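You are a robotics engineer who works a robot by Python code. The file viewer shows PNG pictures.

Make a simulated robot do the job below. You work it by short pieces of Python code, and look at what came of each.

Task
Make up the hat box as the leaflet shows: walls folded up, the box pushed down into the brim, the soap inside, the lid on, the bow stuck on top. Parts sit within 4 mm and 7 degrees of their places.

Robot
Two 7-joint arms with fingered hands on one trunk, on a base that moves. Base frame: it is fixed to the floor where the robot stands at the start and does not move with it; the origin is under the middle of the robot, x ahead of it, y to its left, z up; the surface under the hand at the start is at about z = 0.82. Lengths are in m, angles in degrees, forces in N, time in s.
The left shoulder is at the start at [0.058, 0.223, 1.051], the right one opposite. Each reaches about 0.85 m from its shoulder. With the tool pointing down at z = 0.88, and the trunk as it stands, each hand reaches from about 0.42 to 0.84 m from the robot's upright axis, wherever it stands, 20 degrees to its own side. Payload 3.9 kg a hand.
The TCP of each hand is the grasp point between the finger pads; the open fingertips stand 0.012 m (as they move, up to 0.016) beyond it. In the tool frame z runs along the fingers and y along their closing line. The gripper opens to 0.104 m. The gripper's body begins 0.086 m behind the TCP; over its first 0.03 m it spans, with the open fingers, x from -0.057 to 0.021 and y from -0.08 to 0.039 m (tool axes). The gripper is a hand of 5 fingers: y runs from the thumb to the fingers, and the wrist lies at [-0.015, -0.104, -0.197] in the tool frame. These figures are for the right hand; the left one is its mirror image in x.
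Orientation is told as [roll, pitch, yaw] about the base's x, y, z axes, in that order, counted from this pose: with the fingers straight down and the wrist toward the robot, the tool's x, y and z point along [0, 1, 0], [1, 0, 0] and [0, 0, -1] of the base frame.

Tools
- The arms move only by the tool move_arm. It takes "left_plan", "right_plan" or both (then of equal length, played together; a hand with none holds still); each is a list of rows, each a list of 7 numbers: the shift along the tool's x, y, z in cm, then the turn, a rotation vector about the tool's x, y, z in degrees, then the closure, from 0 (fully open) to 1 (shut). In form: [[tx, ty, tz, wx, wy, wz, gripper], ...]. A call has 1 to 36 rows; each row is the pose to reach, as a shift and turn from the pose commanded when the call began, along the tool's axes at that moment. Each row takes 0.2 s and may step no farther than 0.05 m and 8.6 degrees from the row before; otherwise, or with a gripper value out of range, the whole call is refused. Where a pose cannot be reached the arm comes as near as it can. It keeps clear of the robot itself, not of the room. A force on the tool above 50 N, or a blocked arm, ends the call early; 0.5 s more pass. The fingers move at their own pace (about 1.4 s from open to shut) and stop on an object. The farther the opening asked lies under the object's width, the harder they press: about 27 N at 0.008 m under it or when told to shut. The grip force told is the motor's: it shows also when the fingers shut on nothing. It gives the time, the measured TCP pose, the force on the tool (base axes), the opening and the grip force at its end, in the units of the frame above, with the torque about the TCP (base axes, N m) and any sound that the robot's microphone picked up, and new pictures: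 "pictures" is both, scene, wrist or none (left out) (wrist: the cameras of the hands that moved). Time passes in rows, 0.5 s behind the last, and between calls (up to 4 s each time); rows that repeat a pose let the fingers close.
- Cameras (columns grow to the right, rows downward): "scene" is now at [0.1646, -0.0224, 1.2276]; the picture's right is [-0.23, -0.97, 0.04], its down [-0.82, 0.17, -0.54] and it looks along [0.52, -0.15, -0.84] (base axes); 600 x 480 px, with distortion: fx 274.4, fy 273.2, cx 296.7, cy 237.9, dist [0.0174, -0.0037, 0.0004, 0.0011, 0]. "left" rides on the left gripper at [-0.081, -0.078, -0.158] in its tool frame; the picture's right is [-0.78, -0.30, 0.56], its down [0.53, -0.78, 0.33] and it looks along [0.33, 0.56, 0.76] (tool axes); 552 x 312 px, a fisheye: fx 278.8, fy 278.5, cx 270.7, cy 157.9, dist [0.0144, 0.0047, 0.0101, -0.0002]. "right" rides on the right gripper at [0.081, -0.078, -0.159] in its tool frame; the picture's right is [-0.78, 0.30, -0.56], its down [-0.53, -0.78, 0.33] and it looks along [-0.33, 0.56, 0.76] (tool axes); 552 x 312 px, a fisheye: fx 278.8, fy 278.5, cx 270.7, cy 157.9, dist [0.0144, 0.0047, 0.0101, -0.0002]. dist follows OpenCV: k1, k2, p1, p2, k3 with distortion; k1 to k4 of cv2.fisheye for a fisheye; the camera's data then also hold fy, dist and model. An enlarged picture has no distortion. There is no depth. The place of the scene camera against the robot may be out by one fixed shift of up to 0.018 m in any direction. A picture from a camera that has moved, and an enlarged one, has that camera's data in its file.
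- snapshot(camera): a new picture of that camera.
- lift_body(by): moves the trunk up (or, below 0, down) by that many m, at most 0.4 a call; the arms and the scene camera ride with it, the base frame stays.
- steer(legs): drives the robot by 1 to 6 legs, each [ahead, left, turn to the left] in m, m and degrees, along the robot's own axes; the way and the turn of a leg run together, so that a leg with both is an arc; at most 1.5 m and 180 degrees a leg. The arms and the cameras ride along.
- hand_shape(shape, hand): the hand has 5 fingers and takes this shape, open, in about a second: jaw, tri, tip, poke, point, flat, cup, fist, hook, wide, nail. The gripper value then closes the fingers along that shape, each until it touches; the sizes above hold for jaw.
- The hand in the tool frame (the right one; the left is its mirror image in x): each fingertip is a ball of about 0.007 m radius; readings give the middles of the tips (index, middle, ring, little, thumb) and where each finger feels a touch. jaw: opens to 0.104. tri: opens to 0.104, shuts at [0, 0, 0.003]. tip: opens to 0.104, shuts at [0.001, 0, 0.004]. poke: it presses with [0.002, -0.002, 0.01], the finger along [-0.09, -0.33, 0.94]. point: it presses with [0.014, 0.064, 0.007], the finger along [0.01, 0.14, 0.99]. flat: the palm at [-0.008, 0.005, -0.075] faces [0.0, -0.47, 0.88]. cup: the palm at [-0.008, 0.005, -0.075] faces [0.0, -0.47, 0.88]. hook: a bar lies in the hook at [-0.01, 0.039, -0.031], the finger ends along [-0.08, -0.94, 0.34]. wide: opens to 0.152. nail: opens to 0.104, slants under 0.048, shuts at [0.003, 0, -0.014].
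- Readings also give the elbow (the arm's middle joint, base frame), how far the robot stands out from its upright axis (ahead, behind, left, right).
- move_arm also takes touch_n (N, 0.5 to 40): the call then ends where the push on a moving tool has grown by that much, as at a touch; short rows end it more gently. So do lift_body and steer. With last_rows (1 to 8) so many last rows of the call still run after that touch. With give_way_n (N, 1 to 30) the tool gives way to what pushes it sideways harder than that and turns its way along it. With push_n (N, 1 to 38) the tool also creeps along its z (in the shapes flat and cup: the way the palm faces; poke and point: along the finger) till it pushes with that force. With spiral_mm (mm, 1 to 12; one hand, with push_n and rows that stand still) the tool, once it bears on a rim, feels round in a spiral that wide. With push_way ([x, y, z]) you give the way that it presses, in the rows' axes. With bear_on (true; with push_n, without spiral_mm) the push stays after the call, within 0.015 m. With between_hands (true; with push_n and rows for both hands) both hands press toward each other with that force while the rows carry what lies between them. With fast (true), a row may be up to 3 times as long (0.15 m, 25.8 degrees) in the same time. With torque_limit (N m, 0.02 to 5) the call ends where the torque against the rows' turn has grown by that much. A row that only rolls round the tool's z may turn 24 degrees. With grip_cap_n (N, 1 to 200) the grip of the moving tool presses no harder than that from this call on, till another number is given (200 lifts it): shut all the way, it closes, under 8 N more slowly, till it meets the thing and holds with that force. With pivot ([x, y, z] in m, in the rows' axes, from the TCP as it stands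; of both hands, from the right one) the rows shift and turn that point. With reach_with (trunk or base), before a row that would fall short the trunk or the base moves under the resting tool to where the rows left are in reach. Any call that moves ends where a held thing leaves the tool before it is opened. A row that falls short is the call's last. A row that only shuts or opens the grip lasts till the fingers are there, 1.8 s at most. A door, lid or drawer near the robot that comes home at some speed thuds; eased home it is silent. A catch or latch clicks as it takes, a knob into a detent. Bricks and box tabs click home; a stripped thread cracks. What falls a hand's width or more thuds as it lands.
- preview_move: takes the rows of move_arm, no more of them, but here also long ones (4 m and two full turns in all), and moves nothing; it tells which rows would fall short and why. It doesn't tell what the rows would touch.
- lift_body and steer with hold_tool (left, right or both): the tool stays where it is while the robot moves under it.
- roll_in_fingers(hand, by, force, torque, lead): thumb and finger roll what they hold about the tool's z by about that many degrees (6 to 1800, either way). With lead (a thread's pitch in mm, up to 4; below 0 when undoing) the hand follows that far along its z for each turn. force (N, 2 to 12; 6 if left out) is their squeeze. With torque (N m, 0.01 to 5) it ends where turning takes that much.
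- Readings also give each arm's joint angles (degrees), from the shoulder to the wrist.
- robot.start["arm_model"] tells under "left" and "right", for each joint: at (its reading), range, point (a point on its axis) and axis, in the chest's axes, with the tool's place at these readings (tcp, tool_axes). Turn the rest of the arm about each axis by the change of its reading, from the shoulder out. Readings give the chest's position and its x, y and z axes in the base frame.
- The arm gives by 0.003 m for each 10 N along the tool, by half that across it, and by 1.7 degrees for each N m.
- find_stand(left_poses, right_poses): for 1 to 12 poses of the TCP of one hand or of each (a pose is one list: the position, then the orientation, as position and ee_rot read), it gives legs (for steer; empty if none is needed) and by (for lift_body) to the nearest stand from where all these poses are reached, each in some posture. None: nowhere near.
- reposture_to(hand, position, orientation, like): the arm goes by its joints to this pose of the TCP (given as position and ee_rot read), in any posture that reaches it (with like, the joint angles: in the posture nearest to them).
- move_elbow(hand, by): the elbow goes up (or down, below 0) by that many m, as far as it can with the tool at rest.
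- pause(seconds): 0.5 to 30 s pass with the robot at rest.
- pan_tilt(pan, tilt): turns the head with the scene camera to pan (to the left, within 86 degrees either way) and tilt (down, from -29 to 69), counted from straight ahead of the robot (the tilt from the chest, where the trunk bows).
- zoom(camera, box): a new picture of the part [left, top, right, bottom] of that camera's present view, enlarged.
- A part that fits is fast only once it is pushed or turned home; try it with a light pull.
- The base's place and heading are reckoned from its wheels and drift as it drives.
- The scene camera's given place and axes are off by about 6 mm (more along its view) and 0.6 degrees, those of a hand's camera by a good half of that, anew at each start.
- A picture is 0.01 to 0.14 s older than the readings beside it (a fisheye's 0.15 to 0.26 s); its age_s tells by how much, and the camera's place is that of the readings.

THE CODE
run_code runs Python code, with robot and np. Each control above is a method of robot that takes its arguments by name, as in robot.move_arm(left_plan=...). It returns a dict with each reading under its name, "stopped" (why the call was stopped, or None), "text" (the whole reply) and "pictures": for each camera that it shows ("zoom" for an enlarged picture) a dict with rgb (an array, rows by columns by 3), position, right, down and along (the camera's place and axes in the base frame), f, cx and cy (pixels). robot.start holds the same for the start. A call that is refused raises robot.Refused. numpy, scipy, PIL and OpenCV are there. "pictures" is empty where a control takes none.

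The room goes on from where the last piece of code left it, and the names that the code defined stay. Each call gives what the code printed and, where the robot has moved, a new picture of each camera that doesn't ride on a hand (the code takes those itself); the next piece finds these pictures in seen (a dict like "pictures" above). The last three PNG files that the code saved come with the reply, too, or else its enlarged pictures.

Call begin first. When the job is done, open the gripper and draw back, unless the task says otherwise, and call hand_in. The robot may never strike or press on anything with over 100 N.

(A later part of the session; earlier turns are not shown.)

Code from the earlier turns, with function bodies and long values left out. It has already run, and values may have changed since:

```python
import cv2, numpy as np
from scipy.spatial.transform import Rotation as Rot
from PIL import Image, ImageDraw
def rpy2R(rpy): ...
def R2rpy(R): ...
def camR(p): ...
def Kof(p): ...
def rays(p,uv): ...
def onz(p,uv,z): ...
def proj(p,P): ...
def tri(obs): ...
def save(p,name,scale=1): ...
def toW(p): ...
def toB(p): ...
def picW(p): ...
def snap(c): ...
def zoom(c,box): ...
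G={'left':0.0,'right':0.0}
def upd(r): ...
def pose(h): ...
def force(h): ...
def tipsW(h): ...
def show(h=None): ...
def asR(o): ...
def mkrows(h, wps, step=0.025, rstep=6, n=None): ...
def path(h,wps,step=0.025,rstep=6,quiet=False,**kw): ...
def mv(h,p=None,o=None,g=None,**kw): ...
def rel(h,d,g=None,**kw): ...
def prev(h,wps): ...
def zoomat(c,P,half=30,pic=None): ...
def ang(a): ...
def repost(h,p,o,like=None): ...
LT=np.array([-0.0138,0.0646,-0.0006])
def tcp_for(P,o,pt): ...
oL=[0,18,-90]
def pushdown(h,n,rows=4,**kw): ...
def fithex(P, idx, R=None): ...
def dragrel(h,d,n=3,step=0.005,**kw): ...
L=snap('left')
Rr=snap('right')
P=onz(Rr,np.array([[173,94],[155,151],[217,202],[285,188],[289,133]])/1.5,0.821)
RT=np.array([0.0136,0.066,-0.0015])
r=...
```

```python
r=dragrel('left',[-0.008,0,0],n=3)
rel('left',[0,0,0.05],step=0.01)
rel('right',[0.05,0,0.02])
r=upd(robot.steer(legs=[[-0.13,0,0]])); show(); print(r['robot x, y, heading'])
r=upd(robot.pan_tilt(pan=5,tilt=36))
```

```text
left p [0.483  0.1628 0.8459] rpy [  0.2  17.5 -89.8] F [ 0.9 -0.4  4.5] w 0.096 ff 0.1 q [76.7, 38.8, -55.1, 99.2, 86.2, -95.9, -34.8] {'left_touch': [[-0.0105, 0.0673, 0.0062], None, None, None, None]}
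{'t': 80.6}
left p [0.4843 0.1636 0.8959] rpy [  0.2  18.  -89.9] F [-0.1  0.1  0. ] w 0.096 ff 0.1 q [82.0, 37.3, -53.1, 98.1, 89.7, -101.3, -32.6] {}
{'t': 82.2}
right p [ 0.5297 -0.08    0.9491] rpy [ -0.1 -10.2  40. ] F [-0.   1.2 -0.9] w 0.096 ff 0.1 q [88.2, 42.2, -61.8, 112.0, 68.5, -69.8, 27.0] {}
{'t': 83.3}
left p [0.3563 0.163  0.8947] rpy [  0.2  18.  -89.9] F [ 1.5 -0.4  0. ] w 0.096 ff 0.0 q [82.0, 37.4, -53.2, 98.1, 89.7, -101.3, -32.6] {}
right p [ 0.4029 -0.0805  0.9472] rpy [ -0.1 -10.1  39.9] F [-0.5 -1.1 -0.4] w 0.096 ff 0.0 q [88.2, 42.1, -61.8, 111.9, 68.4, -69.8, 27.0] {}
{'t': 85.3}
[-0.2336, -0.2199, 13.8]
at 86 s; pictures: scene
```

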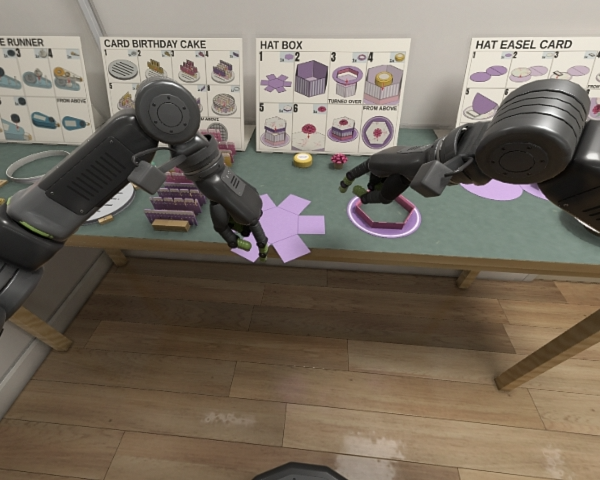

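```python
from scipy.optimize import least_squares, minimize
from scipy import ndimage as ndi
def topview(pic,c,half,z,res=0.0004):
    n=int(2*half/res); ii,jj=np.mgrid[0:n,0:n]
    P=np.c_[(c[0]+half-ii*res).ravel(),(c[1]+half-jj*res).ravel(),np.full(n*n,z)]
    uv=proj(pic,P).astype(np.float32).reshape(n,n,2)
    im=cv2.remap(np.asarray(pic['rgb']).astype(np.uint8),uv[...,0],uv[...,1],cv2.INTER_CUBIC)
    return im,(lambda X: np.c_[(c[1]+half-np.array(X)[:,1])/res,(c[0]+half-np.array(X)[:,0])/res])
def samp(pic,P,ch):
    uv=proj(pic,P); return ndi.map_coordinates(ch,[uv[:,1],uv[:,0]],order=1,mode='constant',cval=np.nan)
RH=0.0622; AP=RH*np.cos(np.pi/6); FL=0.060; FW=0.060
def netsegs(c,a,flat=range(6),z=0.821):
    # flap k points along a+60k ; returns outline segs with outward normals
    segs=[]
    for k in flat:
        u=ang(a+60*k); v=ang(a+60*k+90); o=np.array([c[0],c[1],z])
        A=o+u*(AP+0.006)-v*FW/2;B=o+u*(AP+FL)-v*FW/2;C=o+u*(AP+FL)+v*FW/2;D=o+u*(AP+0.006)+v*FW/2
        segs+= [(A,B,-v),(B,C,u),(C,D,v)]
    return segs
def purple(pic):
    im=np.asarray(pic['rgb']).astype(float); return np.clip((im[...,2]-im[...,1])/25,0,1)*np.clip((im[...,2]-60)/40,0,1)
def fitnet(pic,c,a,flat=range(6),z=0.821):
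    ch=purple(pic)
    def cost(x,w):
        P=[];N=[]
        for A,B,n in netsegs(x[:2],x[2]*1000,flat,z):
            for s in np.linspace(0.08,0.92,10): P.append(A+(B-A)*s);N.append(n)
        P=np.array(P);N=np.array(N);t=0
        for d in (0.33,0.66,1): t=t+np.nansum(samp(pic,P-N*w*d,ch)-samp(pic,P+N*w*d,ch))
        return -t/len(P)/3
    x=np.array([c[0],c[1],a/1000])
    for w in (0.015,0.006,0.002):
        s=minimize(cost,x,args=(w,),method='Nelder-Mead',options=dict(initial_simplex=np.vstack([x,x+np.eye(3)*w*0.6]),xatol=5e-5,fatol=1e-4)); x=s.x
    return x[:2],x[2]*1000,-s.fun
def drawnet(pic,c,a,name,z=0.821,scale=1.5):
    im=Image.fromarray(np.asarray(pic['rgb']).astype(np.uint8)); im=im.resize((int(im.width*scale),int(im.height*scale)),Image.LANCZOS); d=ImageDraw.Draw(im)
    for k in range(6):
        o=np.array([c[0],c[1],z]);u=ang(a+60*k); v=ang(a+60*k+90)
        for P in (o+RH*ang(a+30+60*k),o+u*(AP+FL)-v*FW/2,o+u*(AP+FL)+v*FW/2):
            x,y=(proj(pic,P)[0]+0.5)*scale-0.5; d.ellipse([x-2,y-2,x+2,y+2],fill=(255,0,0))
    im.save(name)
NC=np.array([0.488,0.105,0.82])
mv('left',tcp_for(NC+[0,0,0.04],oL,LT),oL)
mv('right',[0.42,-0.08,0.95],[0,-20,35])
L=snap('left');Rr=snap('right')
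fl=fitnet(L,NC,33);fr=fitnet(Rr,NC,33);print(fl,fr)
drawnet(L,fl[0],fl[1],'l.png');drawnet(Rr,fr[0],fr[1],'r.png')
```

```text
left p [0.5007 0.1669 0.8793] rpy [  0.   18.1 -90.1] F [-0.7  0.2  1.1] w 0.096 ff 0.1 q [91.5, 19.1, -57.1, 50.4, 81.2, -98.7, -60.8] {}
{'t': 88.3}
right p [ 0.419  -0.0808  0.9509] rpy [ -0.2 -19.8  35.1] F [0.8 0.2 0.8] w 0.096 ff 0.0 q [83.6, 44.4, -60.5, 116.1, 56.5, -62.8, 34.7] {}
{'t': 89.2}
(array([0.4939, 0.1084]), np.float64(32.822405367005594), np.float64(0.4792558041892385)) (array([0.4944, 0.1072]), np.float64(32.348350805227795), np.float64(0.5785377980633447))
at 89 s; pictures: scene, l.png, r.png
```

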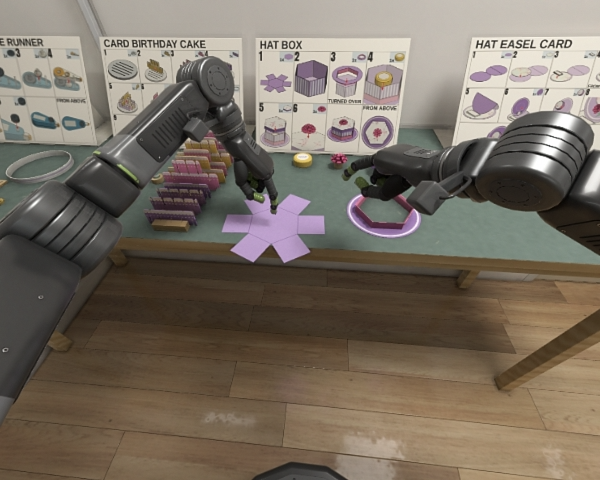

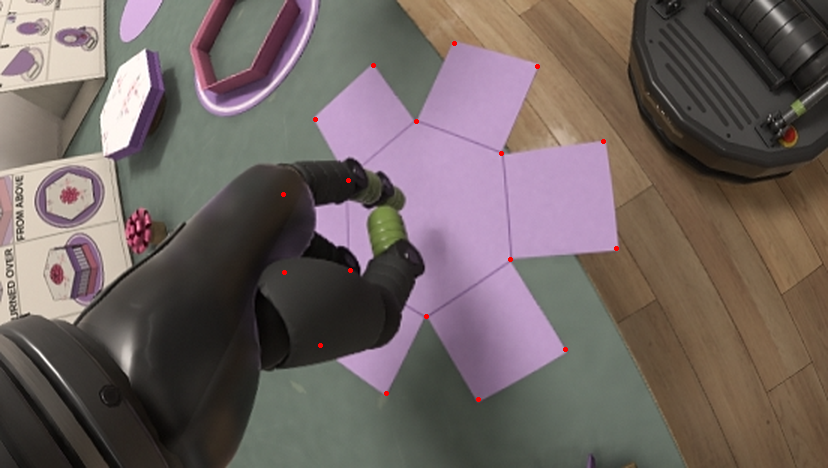

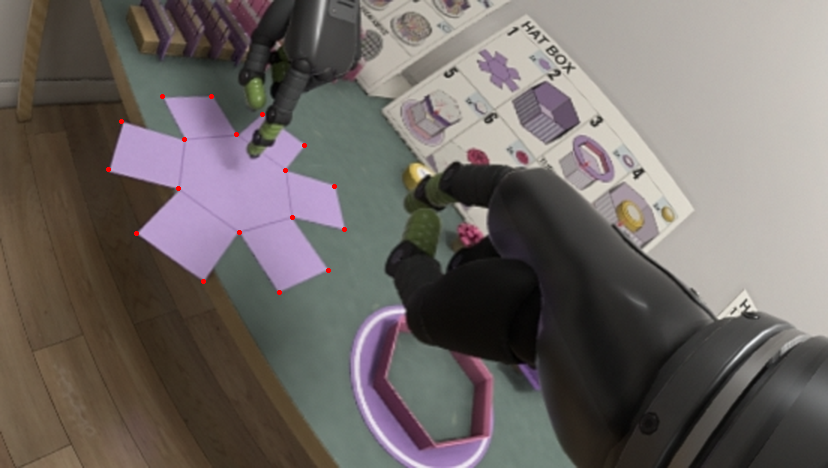

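```python
print('edge L',onz(L,np.array([[410,15],[577,256],[680,460]])/1.5,0.82))
print('edge R',onz(Rr,np.array([[110,35],[215,270],[330,455]])/1.5,0.82))
NC=np.array([0.494,0.108,0.82]); NA=32.6
mv('left',tcp_for(NC+[0,0,0.018],oL,LT),oL,quiet=True)
mv('left',tcp_for(NC+[0,0,-0.003],oL,LT),oL,step=0.002,touch_n=2,quiet=True)
print(tipsW('left')[0])
r=dragrel('left',[-0.014,0,0],n=3,step=0.003)
r=pushdown('left',4,bear_on=True)
print(tipsW('left')[0])
L=snap('left'); fl=fitnet(L,NC+[-0.014,0,0],NA);print(fl); drawnet(L,fl[0],fl[1],'l.png')
NC[:2]=fl[0]; NA=fl[1]
def foldpt(a,th,rho=0.042):
    u=ang(a); t=np.radians(th); Hh=NC+u*AP+[0,0,0.001]; z=np.array([0,0,1.])
    return Hh+rho*(np.cos(t)*u+np.sin(t)*z)+0.008*(np.sin(t)*u-np.cos(t)*z)
fa=NA+180; oR=[0,-55,fa-180]
P0=NC+ang(fa)*0.15
prev('right',[(tcp_for(P0+[0,0,0.07],oR,RT),oR,0),(tcp_for(P0+[0,0,-0.025],oR,RT),oR,0),(tcp_for(foldpt(fa,-20),oR,RT),oR,0),(tcp_for(foldpt(fa,110),oR,RT),oR,0)])
```

```text
edge L [[ 0.4259 -0.0239  0.82  ]
 [ 0.4272  0.1791  0.82  ]
 [ 0.4297  0.3125  0.82  ]]
edge R [[ 0.4295  0.3278  0.82  ]
 [ 0.4284  0.0267  0.82  ]
 [ 0.4251 -0.1287  0.82  ]]
[0.496  0.1096 0.8286]
left p [0.4949 0.169  0.8462] rpy [  0.1  17.6 -89.9] F [1.1 0.6 3.3] w 0.0 ff 0.1 q [87.1, 21.0, -56.6, 54.3, 80.3, -96.1, -60.3] {'left_touch': [[-0.011, 0.0693, 0.005], None, None, None, None]}
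{'t': 93.4}
left p [0.4955 0.1691 0.8456] rpy [ -0.2  17.4 -90. ] F [-0.6  0.5  3.3] w 0.0957 ff 0.1 q [87.0, 21.0, -56.5, 54.1, 80.4, -96.2, -60.6] {'left_touch': [[-0.01, 0.0685, 0.0051], None, None, None, None]}
{'t': 94.7}
[0.4816 0.1086 0.8278]
(array([0.4801, 0.1089]), np.float64(31.840622583224523), np.float64(0.4064985535846475))
every row is in reach
right fingertips at the last pose, as now bent (base frame): [[0.298, 0.003, 0.86], [0.255, -0.076, 0.836], [0.261, -0.091, 0.837], [0.267, -0.102, 0.839], [0.268, -0.024, 0.85]]
at 95 s; pictures: scene, l.png
```

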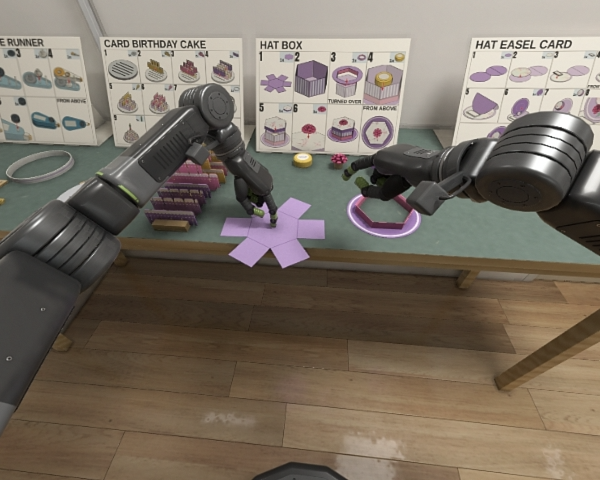

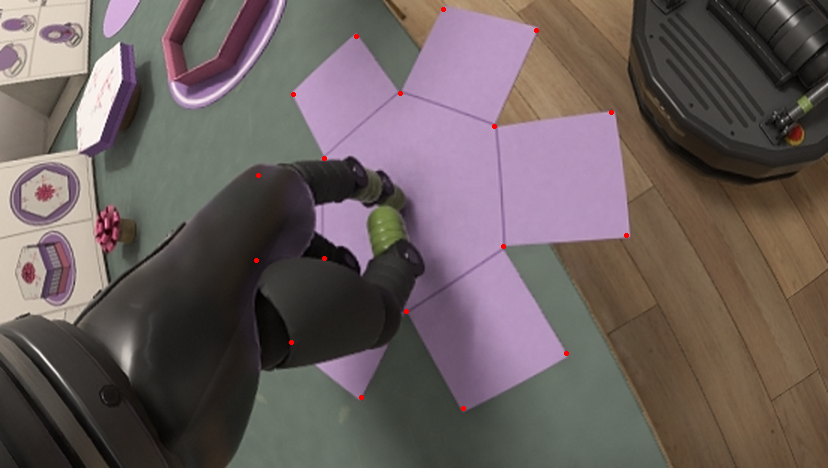

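```python
def ft(P,o=None): 
    o=oR if o is None else o
    return (tcp_for(P,o,RT),o,0)
path('right',[ft(NC+ang(fa)*0.16+[0,-0.02,0.10])])
path('right',[ft(P0+[0,0,0.05]),ft(P0+[0,0,-0.028]),ft(foldpt(fa,-25,0.046))],step=0.012)
print(tipsW('right'))
Z=zoomat('scene',NC+[0,0,0.01],60); save(Z,'a.png',1.2)
path('right',[ft(foldpt(fa,t,0.044)) for t in range(-20,46,5)],step=0.012)
show('left')
Z=zoomat('scene',NC+[0,0,0.01],60); save(Z,'b.png',1.2)
```

```text
right p [ 0.3202 -0.026   0.8674] rpy [  0.1 -54.9  31.8] F [ 0.  -0.7  0. ] w 0.096 ff 0.1 q [32.3, 42.2, -56.6, 136.7, -30.0, -42.3, 67.0] {}
{'t': 96.5}
right p [0.3787 0.0306 0.7373] rpy [ -0.1 -54.9  32. ] F [-0.3  0.7  0.5] w 0.096 ff 0.1 q [23.7, 23.8, -52.7, 105.8, -57.4, -22.5, 81.7] {}
{'t': 100.4}
[[ 0.402   0.0616  0.7879]
 [ 0.3411 -0.0047  0.7649]
 [ 0.3434 -0.0205  0.7663]
 [ 0.3467 -0.0328  0.7677]
 [ 0.3662  0.0427  0.7783]]
right p [0.3794 0.0309 0.7929] rpy [  0.  -54.8  32. ] F [-1.4 -0.5  0. ] w 0.096 ff 0.0 q [31.7, 27.7, -57.6, 114.3, -41.5, -31.7, 71.9] {}
{'t': 103.6}
left p [0.4945 0.1692 0.8464] rpy [ -0.1  17.3 -89.8] F [-0.3 -2.1  4.7] w 0.0001 ff 0.0 q [86.9, 21.0, -56.3, 54.2, 80.3, -96.2, -60.4] {'left_touch': [[-0.0099, 0.069, 0.0052], None, None, None, None]}
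{'t': 103.6}
at 104 s; pictures: scene, a.png, b.png
```

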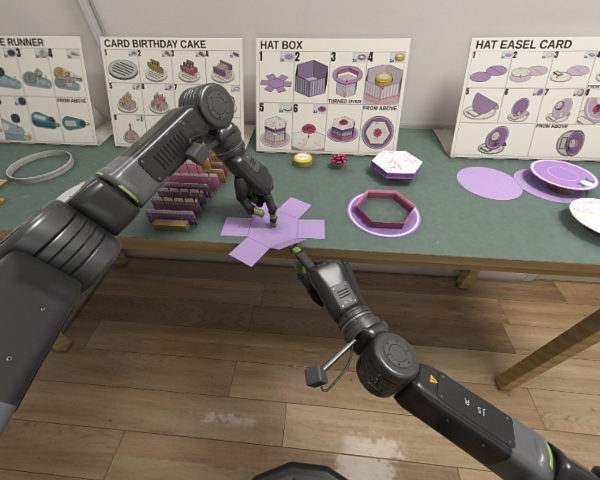

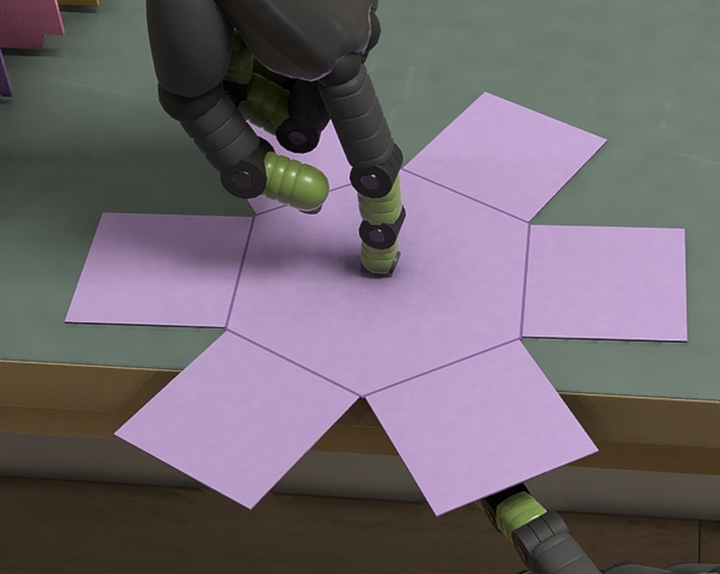

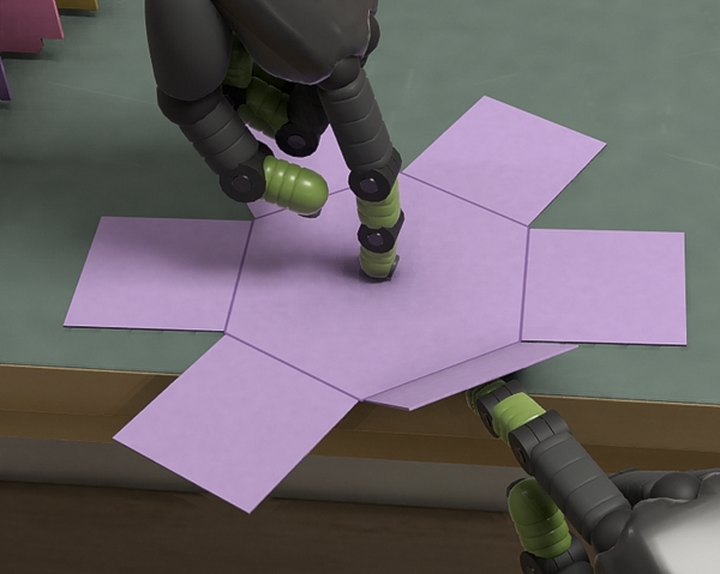

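```python
path('right',[ft(foldpt(fa,t,0.044)) for t in range(50,101,5)]+[ft(foldpt(fa,100,0.044))]*3,step=0.012)
show('left')
Z=zoomat('scene',NC+[0,0,0.02],60); save(Z,'a.png',1.2)
path('right',[ft(foldpt(fa,100,0.044)+ang(fa)*0.06)],step=0.006)
Z=zoomat('scene',NC+[0,0,0.02],60); save(Z,'b.png',1.2)
L=snap('left'); drawnet(L,NC,NA,'l.png')
```

```text
right p [0.4091 0.0473 0.8101] rpy [  0.3 -55.4  31.5] F [ 0.3 -1.2  0.5] w 0.096 ff 0.0 q [37.7, 24.4, -58.7, 109.7, -37.8, -32.1, 71.2] {}
{'t': 107.4}
left p [0.4947 0.1694 0.8462] rpy [  0.   17.5 -89.9] F [-0.6  0.8  2.7] w 0.0959 ff 0.2 q [86.8, 20.9, -56.3, 54.1, 80.0, -96.2, -60.5] {'left_touch': [[-0.0098, 0.0691, 0.0043], None, None, None, None]}
{'t': 107.4}
right p [0.3595 0.018  0.8113] rpy [ -0.5 -55.1  32.2] F [ 0.8 -0.1 -0.4] w 0.096 ff 0.2 q [31.5, 31.2, -58.5, 120.4, -39.9, -35.0, 70.9] {}
{'t': 110.0}
at 110 s; pictures: scene, a.png, b.png, l.png
```

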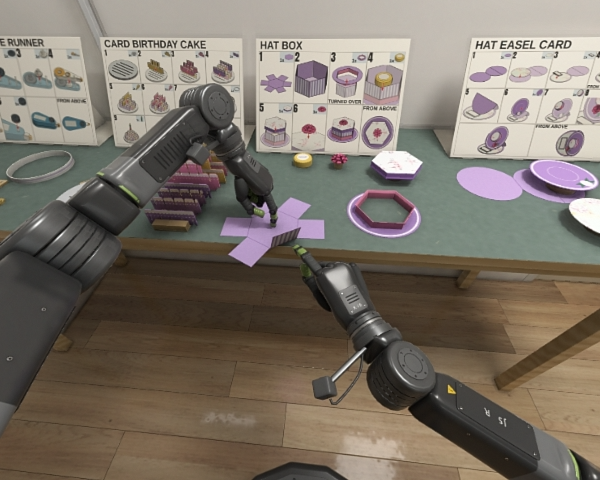

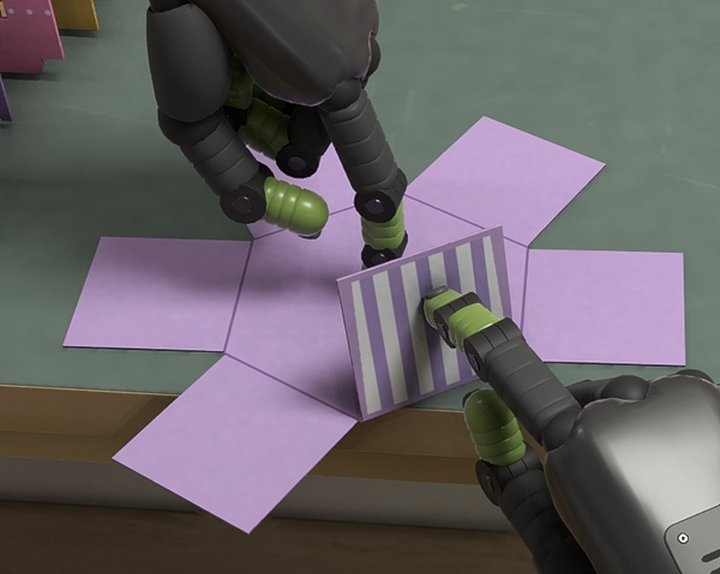

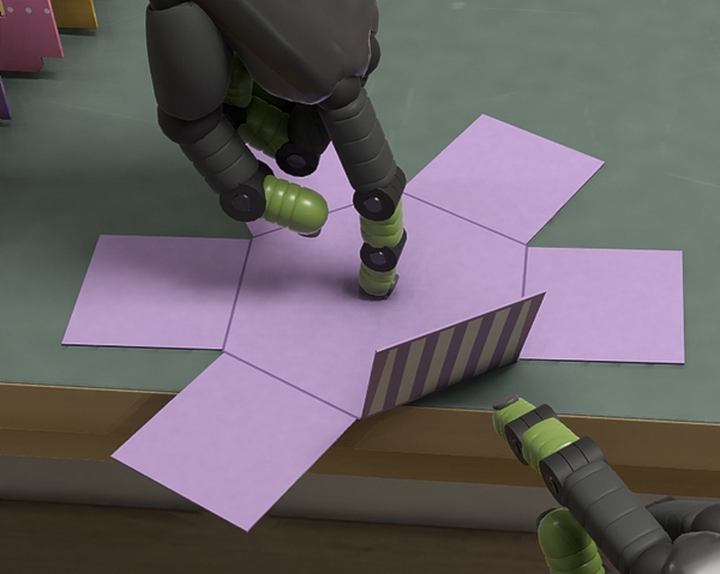

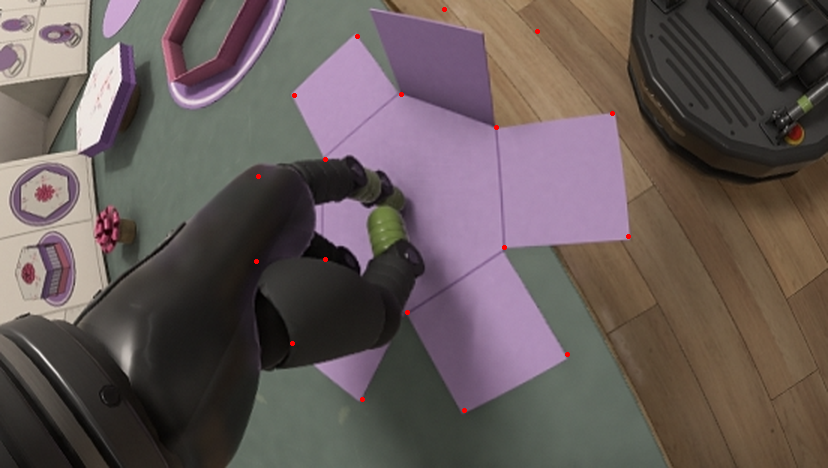

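```python
def wallpts(a,th,c=None):
    c=NC if c is None else c
    u=ang(a);v=ang(a+90);t=np.radians(th); T=c+[0,0,0.001]+u*(AP+FL*np.cos(t))+[0,0,FL*np.sin(t)]
    return np.array([T-v*FW/2,T+v*FW/2])
def wallang(pic,a,uvs,c=None):
    best=min(((min(np.abs(proj(pic,wallpts(a,t,c))-uvs).sum(),np.abs(proj(pic,wallpts(a,t,c))[::-1]-uvs).sum()),t) for t in np.arange(0,140,0.5)))
    return best
print(wallang(L,fa,np.array([[371,9],[484,34]])/1.5))
```

```text
(np.float64(3.2580388753024287), np.float64(66.5))
at 110 s; pictures: none, as the robot has not moved
```

```python
path('right',[ft(foldpt(fa,70,0.044))]+[ft(foldpt(fa,t,0.044)) for t in list(range(75,116,5))+[118]]+[ft(foldpt(fa,118,0.044))]*4,step=0.012)
show('left')
Z=zoomat('scene',NC+[0,0,0.02],60); save(Z,'a.png',1.2)
path('right',[ft(foldpt(fa,t,0.044)) for t in (110,100,90,80,70,60)]+[ft(foldpt(fa,60,0.044)+ang(fa)*0.04)],step=0.012)
Z=zoomat('scene',NC+[0,0,0.02],60); save(Z,'b.png',1.2)
L=snap('left'); drawnet(L,NC,NA,'l.png')
```

```text
right p [0.4212 0.0559 0.8075] rpy [ -0.  -54.7  31.9] F [ 0.  -0.8 -0.4] w 0.096 ff 0.1 q [39.5, 22.5, -59.0, 107.0, -35.9, -32.0, 69.9] {}
{'t': 113.8}
left p [0.4942 0.1705 0.8469] rpy [  0.   17.4 -89.9] F [0.3 0.4 3.8] w 0.0 ff 0.1 q [86.8, 20.9, -56.1, 54.1, 80.0, -96.3, -60.6] {'left_touch': [[-0.0105, 0.0693, 0.0054], None, None, None, None]}
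{'t': 113.8}
right p [0.3523 0.014  0.8008] rpy [  0.5 -55.3  31.6] F [ 0.6 -0.6  0.5] w 0.096 ff 0.0 q [28.8, 31.9, -57.8, 120.6, -43.3, -33.6, 73.3] {}
{'t': 116.3}
at 116 s; pictures: scene, a.png, b.png, l.png
```

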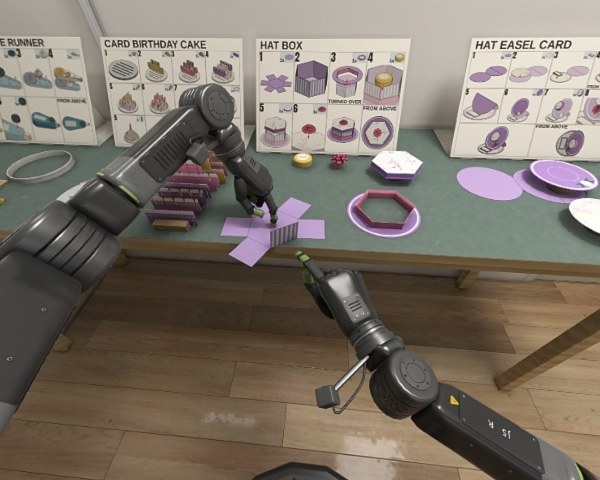

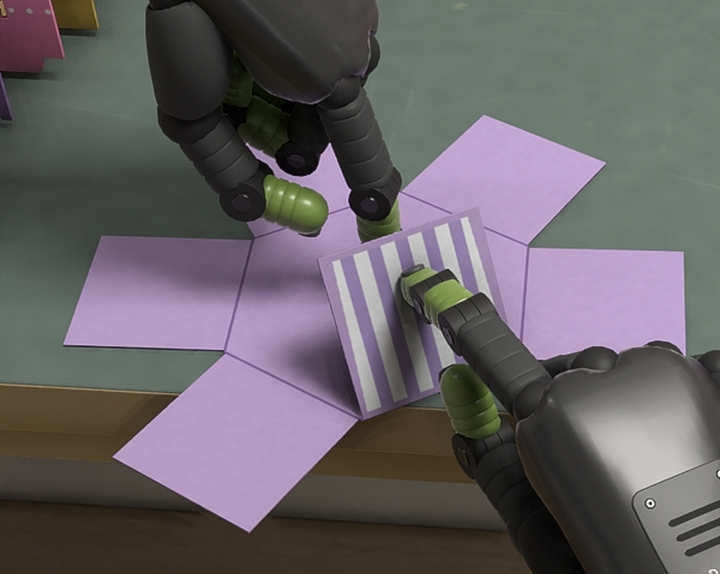

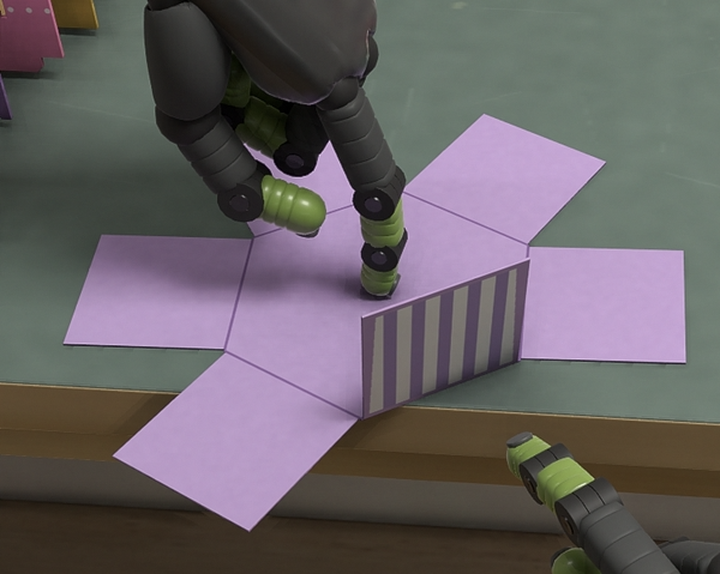

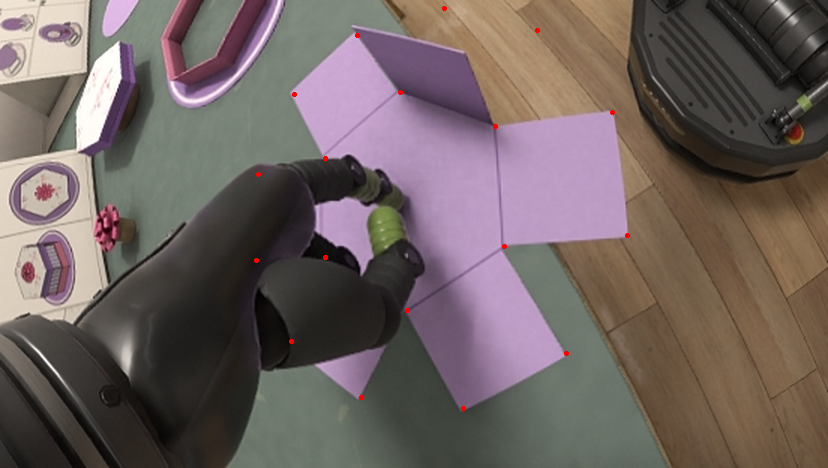

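```python
print(wallang(L,fa,np.array([[353,26],[466,52]])/1.5))
path('right',[ft(foldpt(fa,80,0.044))]+[ft(foldpt(fa,t,0.044)) for t in list(range(85,121,5))+[122]]+[ft(foldpt(fa,122,0.044))]*4+[ft(foldpt(fa,t,0.044)) for t in (110,100,90,80,70,60)]+[ft(foldpt(fa,60,0.044)+ang(fa)*0.04)],step=0.012)
RPARK=np.array([0.33,-0.03,0.84])
path('right',[ft(RPARK)])
rel('left',[0,0,0.10],step=0.02)
r=upd(robot.hand_shape(shape='tri',hand='left')); G['left']=0
r=mv('left',g=0.7); print(r['left_fingertips'])
prev('left',[(NC+ang(fa)*AP+[0,0,0.11],[0,0,fa-180],0.7),(NC+ang(fa)*AP+[0,0,0.05],[0,0,fa-180],0.7),(NC+ang(120)*AP+[0,0,0.05],[0,0,-60],0.7)])
L=snap('left'); drawnet(L,NC,NA,'l.png')
```

```text
(np.float64(3.327454319988309), np.float64(78.5))
right p [0.3515 0.0126 0.7997] rpy [ -0.3 -54.9  31.9] F [-0.7  0.3  0.7] w 0.096 ff 0.1 q [28.7, 32.0, -57.6, 120.7, -42.7, -33.6, 72.4] {}
{'t': 122.5}
right p [ 0.306  -0.0604  0.7855] rpy [ -0.1 -55.1  32. ] F [-0.6  0.2 -0.4] w 0.096 ff 0.0 q [13.2, 44.1, -47.7, 128.3, -54.9, -26.2, 84.4] {}
{'t': 123.9}
left p [0.4934 0.1707 0.9454] rpy [  0.   17.9 -89.9] F [-1.   0.2  0.1] w 0.0961 ff 0.0 q [97.0, 18.2, -53.4, 49.1, 80.9, -105.5, -59.3] {}
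{'t': 125.3}
left p [0.4933 0.1705 0.9452] rpy [  0.   17.9 -89.9] F [-0.   1.2 -0.3] w 0.0301 ff 0.0 q [96.9, 18.2, -53.4, 49.3, 80.9, -105.5, -59.2] {}
{'t': 128.1}
[[-0.0083, 0.0242, 0.004], [0.0091, 0.0232, 0.0042], [0.0257, -0.0071, -0.055], [0.037, -0.0082, -0.0615], [0.0002, -0.0227, 0.0028]]
every row is in reach
left fingertips at the last pose, as now bent (base frame): [[0.305, 0.051, 0.865], [0.318, 0.063, 0.865], [0.309, 0.096, 0.924], [0.317, 0.105, 0.931], [0.28, 0.09, 0.866]]
at 128 s; pictures: scene, l.png
```

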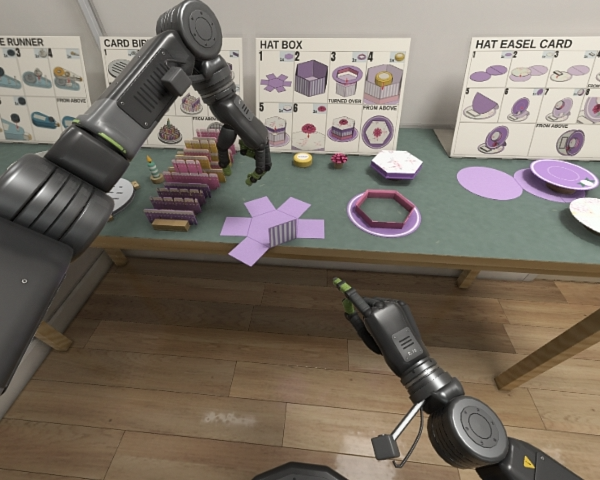

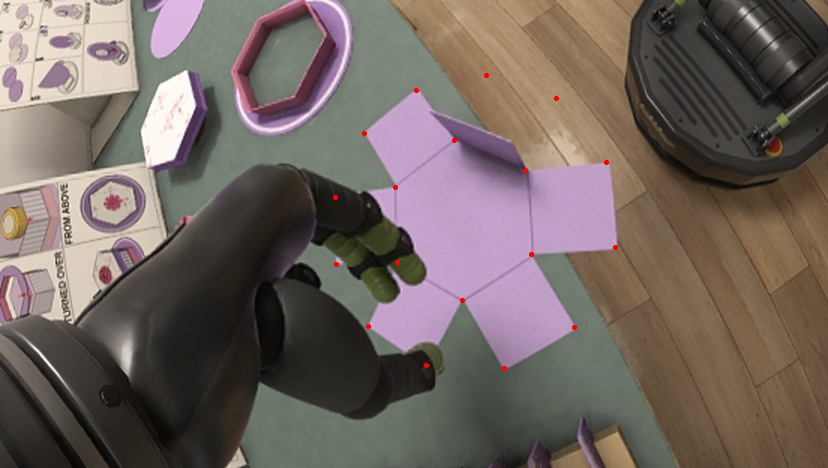

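```python
print(wallang(L,fa,np.array([[431,112],[516,143]])/1.5))
oP=[0,0,fa-180]
PW=NC+ang(fa)*(AP+0.002)
mv('left',PW+[0,0,0.115],oP,0.7)
mv('left',PW+[0,0,0.075],oP,0.7)
L=snap('left'); drawnet(L,NC,NA,'l.png')
Z=zoomat('scene',NC+[0,0,0.03],60); save(Z,'b.png',1.2)
```

```text
(np.float64(7.901096912299607), np.float64(87.5))
left p [0.434  0.0804 0.9328] rpy [-0.3 -0.3 32. ] F [0.8 0.6 0.4] w 0.0307 ff 0.1 q [100.3, 20.2, -76.6, 95.5, 53.7, -111.3, 96.0] {}
{'t': 132.8}
left p [0.4305 0.0788 0.897 ] rpy [ 0.1  0.2 31.8] F [-0.4  0.2 -0.1] w 0.0307 ff 0.0 q [101.6, 21.5, -85.2, 96.9, 56.4, -104.9, 101.2] {}
{'t': 133.7}
at 134 s; pictures: scene, l.png, b.png
```

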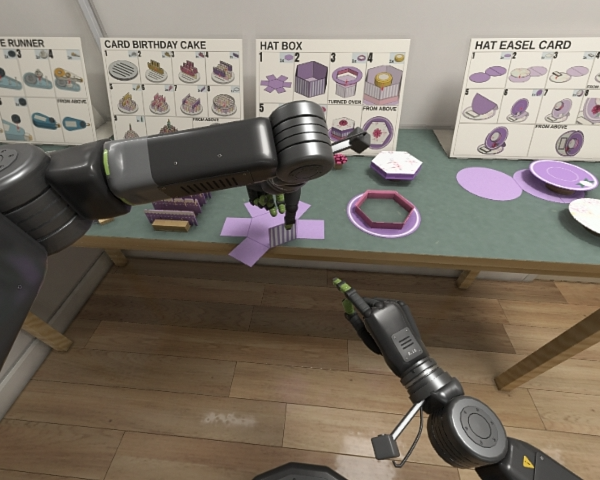

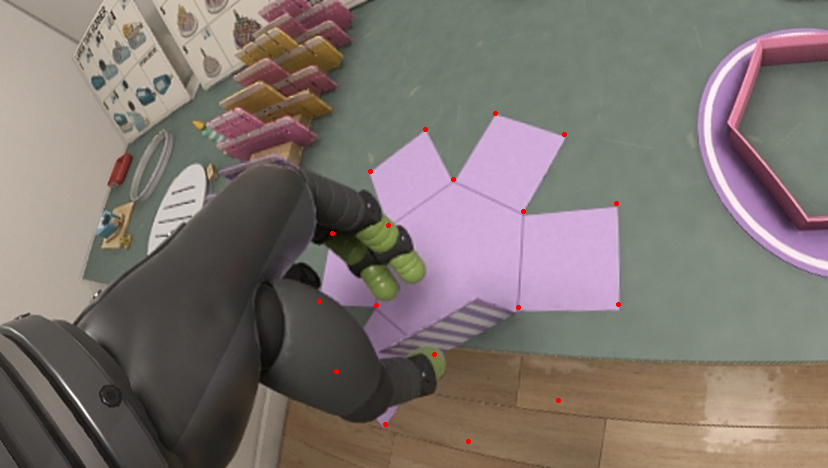

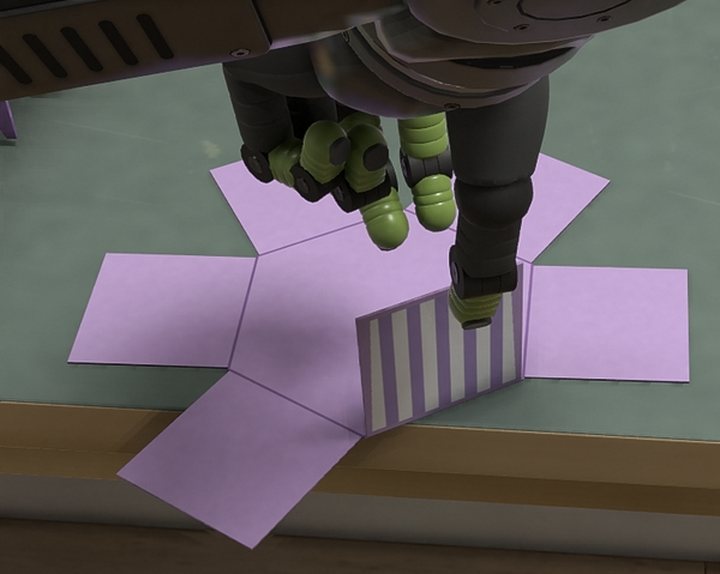

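```python
mv('left',PW+[0,0,0.048],oP,0.7,step=0.008,quiet=True)
r=path('left',[(None,None,0.85),(None,None,0.92),(None,None,1.0,3)],grip_cap_n=6)
print(r['left_fingertips'])
L=snap('left'); drawnet(L,NC,NA,'l.png')
Z=zoomat('scene',NC+[0,0,0.03],60); save(Z,'b.png',1.2)
```

```text
left p [0.4345 0.0782 0.8672] rpy [ 0.1  0.2 31.8] F [ 0.5 -0.5 -0.4] w 0.0051 ff 6.0 q [98.7, 21.6, -86.6, 96.7, 53.7, -102.9, 102.0] {'left_touch': [[-0.0081, 0.0019, 0.0028], [0.0082, 0.0011, 0.0034], None, None, [0.0007, 0.0003, 0.0027]]}
{'t': 138.4}
[[-0.0082, 0.0077, 0.0035], [0.0095, 0.0075, 0.0023], [0.0253, -0.0073, -0.0615], [0.0358, -0.007, -0.0671], [0.0004, -0.0059, 0.0006]]
at 138 s; pictures: scene, l.png, b.png
```

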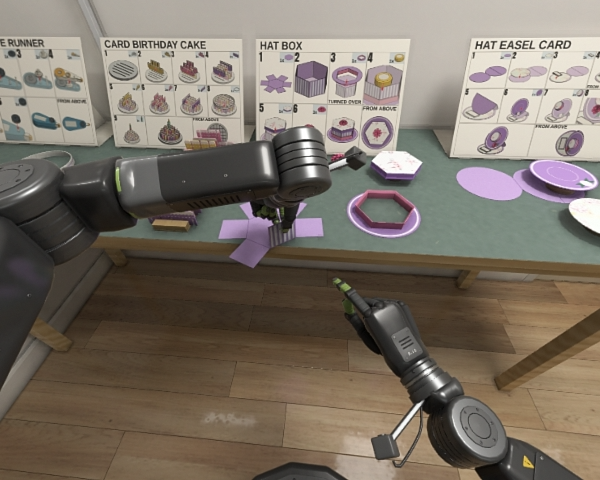

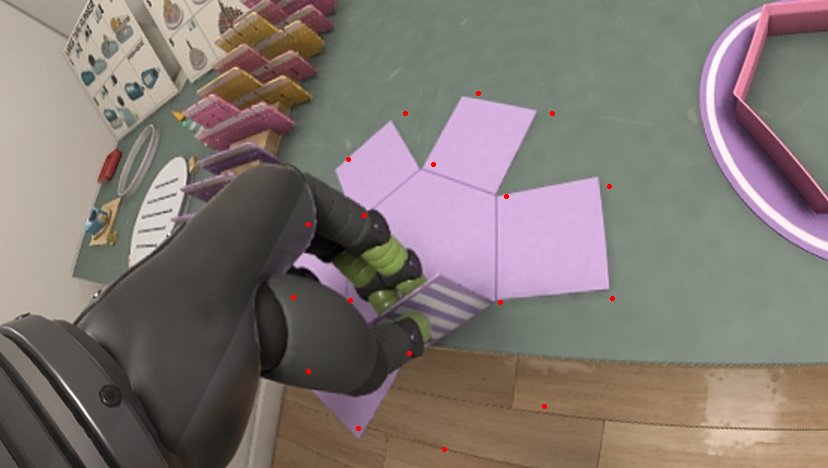

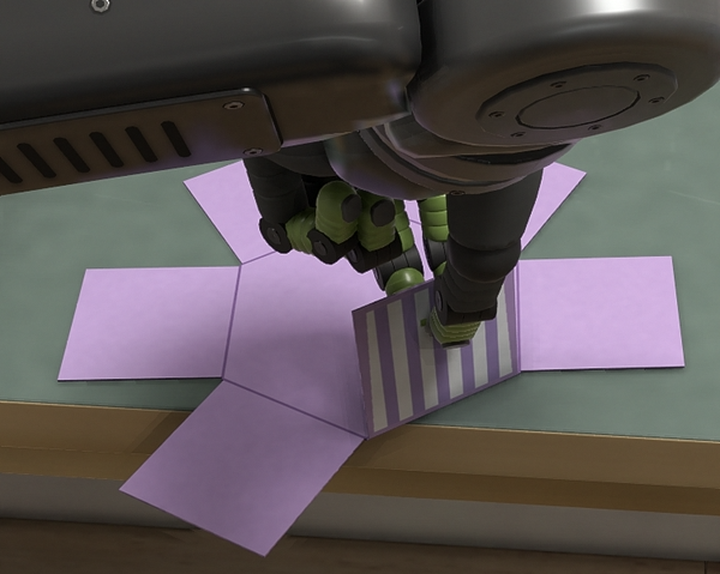

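```python
fl=fitnet(L,NC,NA,flat=[0,1,2,4,5]); print(fl); NC[:2]=fl[0]; NA=fl[1]
def carry(h,c0,da,c1,dz=0.002,**kw):
    p,R=pose(h); n=int(max(3,np.ceil(abs(da)/4.5))); w=[]
    for i in range(1,n+1):
        s=i/n; Rz=Rot.from_euler('z',da*s,degrees=True).as_matrix(); c=c0+(np.array(c1)-c0)*s
        w.append((c+Rz@(p-c0)+[0,0,dz if i<n else 0],Rz@R,None))
    return path(h,[(p+[0,0,dz],None,None)]+w,**kw)
NT=np.array([0.484,0.11,0.82])
da=180-(NA+240); print(da)
r=carry('left',NC.copy(),da,NT)
NC=NT.copy(); NA=NA+da   # flap k=3 is folded
L=snap('left'); fl=fitnet(L,NC,NA,flat=[0,1,2,4,5]); print(fl); drawnet(L,fl[0],fl[1],'l.png')
```

```text
(array([0.4793, 0.1133]), np.float64(35.889950868002884), np.float64(0.3463372455113381))
-95.88995086800287
left p [0.4529 0.1574 0.8672] rpy [  0.3   0.3 -64.1] F [-0.3  0.7 -0.1] w 0.0047 ff 4.9 q [93.3, 44.0, -78.0, 84.8, 100.4, -63.8, -26.7] {'left_touch': [[-0.0089, 0.0023, 0.0028], [0.0092, -0.0001, 0.0032], None, None, [0.0006, -0.0003, 0.0018]]}
{'t': 143.7}
(array([0.4847, 0.1155]), np.float64(-59.07888680717863), np.float64(0.3979520861545478))
at 144 s; pictures: scene, l.png
```

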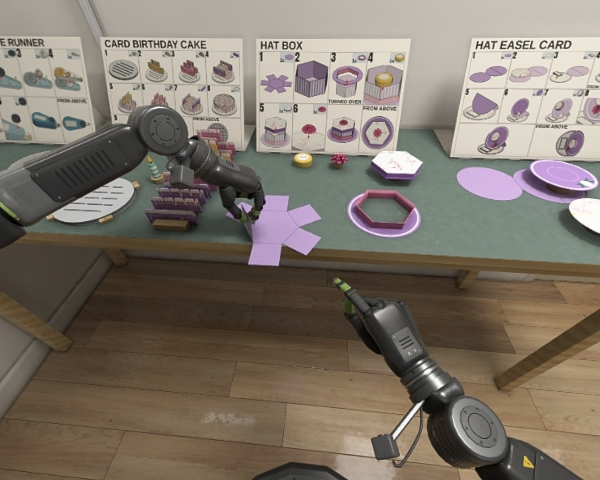

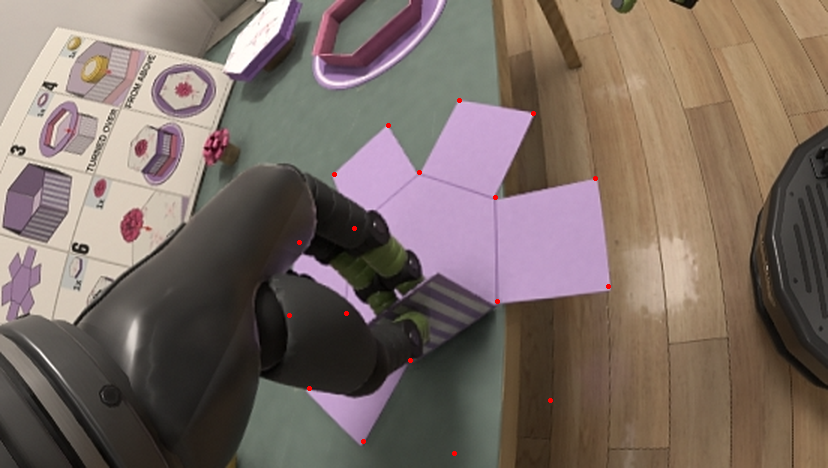

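```python
NC[:2]=fl[0]; NA=fl[1]
oL=[0,32,-90]
def release_and_hold():
    path('left',[(None,None,0.85),(None,None,0.72,3)],quiet=True)
    rel('left',[0,0,0.075],step=0.015,quiet=True)
    upd(robot.hand_shape(shape='point',hand='left')); G['left']=0
    HP=NC+[0.008,0.002,0]
    r=path('left',[(tcp_for(HP+[0,0,0.11],oL,LT),oL,0),(tcp_for(HP+[0,0,0.03],oL,LT),oL,0,5)],quiet=True)
    print(r['stopped'],tipsW('left')[0]-HP)
    mv('left',tcp_for(HP+[0,0,-0.003],oL,LT),oL,step=0.002,touch_n=2,quiet=True)
    r=pushdown('left',4,bear_on=True); print(tipsW('left')[0]-HP)
prev('left',[(tcp_for(NC+[0,0,0.11],oL,LT),oL,0),(tcp_for(NC+[0,0,0.0],oL,LT),oL,0)])
release_and_hold()
L=snap('left'); fl=fitnet(L,NC,NA,flat=[0,1,2,4,5]); print(fl); drawnet(L,fl[0],fl[1],'l.png')
Z=zoomat('scene',NC+[0,0,0.03],60); save(Z,'b.png',1.2)
```

```text
every row is in reach
left fingertips at the last pose, as now bent (base frame): [[0.329, 0.094, 0.848], [0.345, 0.1, 0.849], [0.367, 0.077, 0.912], [0.379, 0.079, 0.917], [0.334, 0.107, 0.856]]
None [-0.0009  0.0031  0.0335]
left p [0.5073 0.1726 0.8611] rpy [  0.   31.6 -90. ] F [1.3 0.6 3.9] w 0.096 ff 0.0 q [101.6, 15.9, -87.4, 45.8, 93.9, -91.0, -59.7] {'left_touch': [[-0.0103, 0.0676, 0.0066], None, None, None, None]}
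{'t': 156.7}
[0.0021 0.0041 0.0085]
(array([0.4843, 0.1145]), np.float64(-58.96662736115219), np.float64(0.39682581572453035))
at 157 s; pictures: scene, l.png, b.png
```

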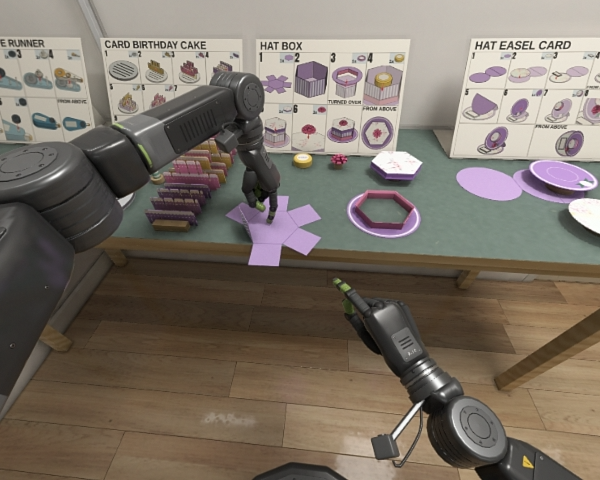

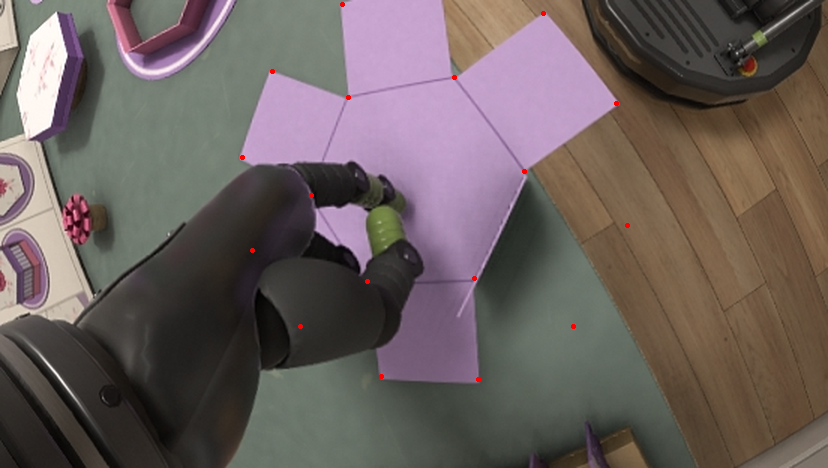

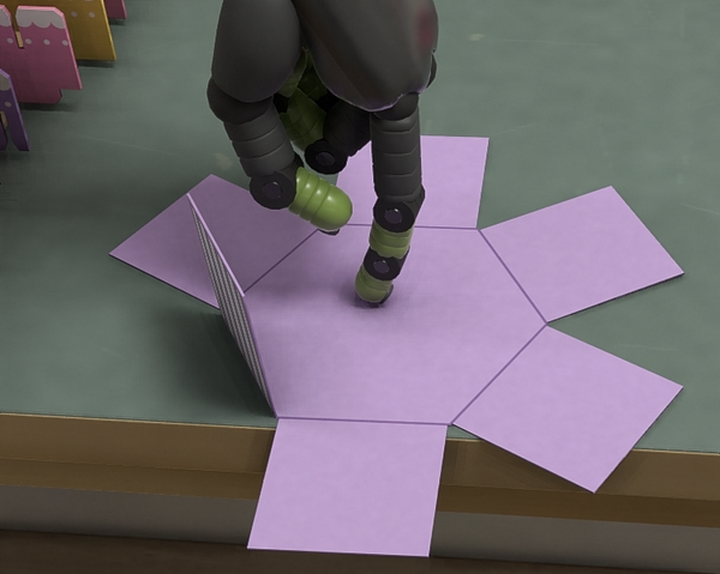

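```python
NC[:2]=fl[0]; NA=fl[1]
def fold(fa,over=122):
    P0=NC+ang(fa)*0.15
    r=path('right',[ft(P0+[0,-0.02,0.0]),ft(P0+[0,0,-0.028]),ft(foldpt(fa,-25,0.046))],step=0.015,quiet=True)
    e=tipsW('right')[0]-foldpt(fa,-25,0.046); print('err',e,r['stopped'])
    assert np.linalg.norm(e)<0.008
    r=path('right',[ft(foldpt(fa,t,0.044)) for t in list(range(-20,over,5))]+[ft(foldpt(fa,over,0.044))]*4,step=0.012,touch_n=6,quiet=True)
    e=tipsW('right')[0]-foldpt(fa,over,0.044); print('err',e,r['stopped'],force('right'),force('left'))
    Z=zoomat('scene',NC+[0,0,0.03],60); save(Z,'a.png',1.2)
    path('right',[ft(foldpt(fa,t,0.044)) for t in (112,100,90,80,70,60)]+[ft(foldpt(fa,60,0.044)+ang(fa)*0.04),ft(RPARK)],step=0.015,quiet=True)
fa=NA+240; oR=[0,-52,10]; RPARK=np.array([0.33,0.0,0.83])
prev('right',[ft(RPARK),ft(NC+ang(fa)*0.15+[0,0,-0.028]),ft(foldpt(fa,-20)),ft(foldpt(fa,122))])
```

```text
every row is in reach
right fingertips at the last pose, as now bent (base frame): [[0.295, 0.033, 0.858], [0.225, -0.024, 0.839], [0.225, -0.04, 0.84], [0.227, -0.053, 0.842], [0.257, 0.02, 0.85]]
at 157 s; pictures: scene
```

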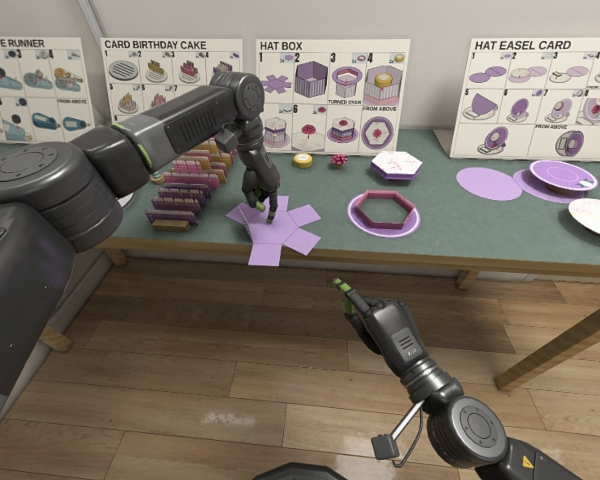

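```python
fold(fa,123)
show()
L=snap('left'); fl=fitnet(L,NC,NA,flat=[0,1,2,5]); print(fl); drawnet(L,fl[0],fl[1],'l.png')
Z=zoomat('scene',NC+[0,0,0.03],60); save(Z,'b.png',1.2)
```

```text
err [ 0.0002  0.0019 -0.0031] None
err [-0.0013  0.0016 -0.0043] None [-0.0247  0.7276 -0.3   ] [-0.7281  0.7999  4.2   ]
left p [0.5063 0.173  0.8616] rpy [  0.   31.5 -90.1] F [-0.3 -0.   4.5] w 0.0959 ff 0.1 q [101.5, 15.8, -87.0, 45.7, 93.5, -91.2, -59.8] {'left_touch': [[-0.0094, 0.0679, 0.0057], None, None, None, None]}
right p [ 0.293  -0.0218  0.7775] rpy [  0.1 -52.2  10. ] F [-0.2  1.2 -0.1] w 0.096 ff 0.2 q [8.5, 22.0, -55.5, 127.2, -63.2, -53.6, 67.0] {}
{'t': 171.5}
(array([0.4844, 0.1138]), np.float64(-59.03022657005464), np.float64(0.3098475881185349))
at 172 s; pictures: scene, a.png, l.png, b.png
```

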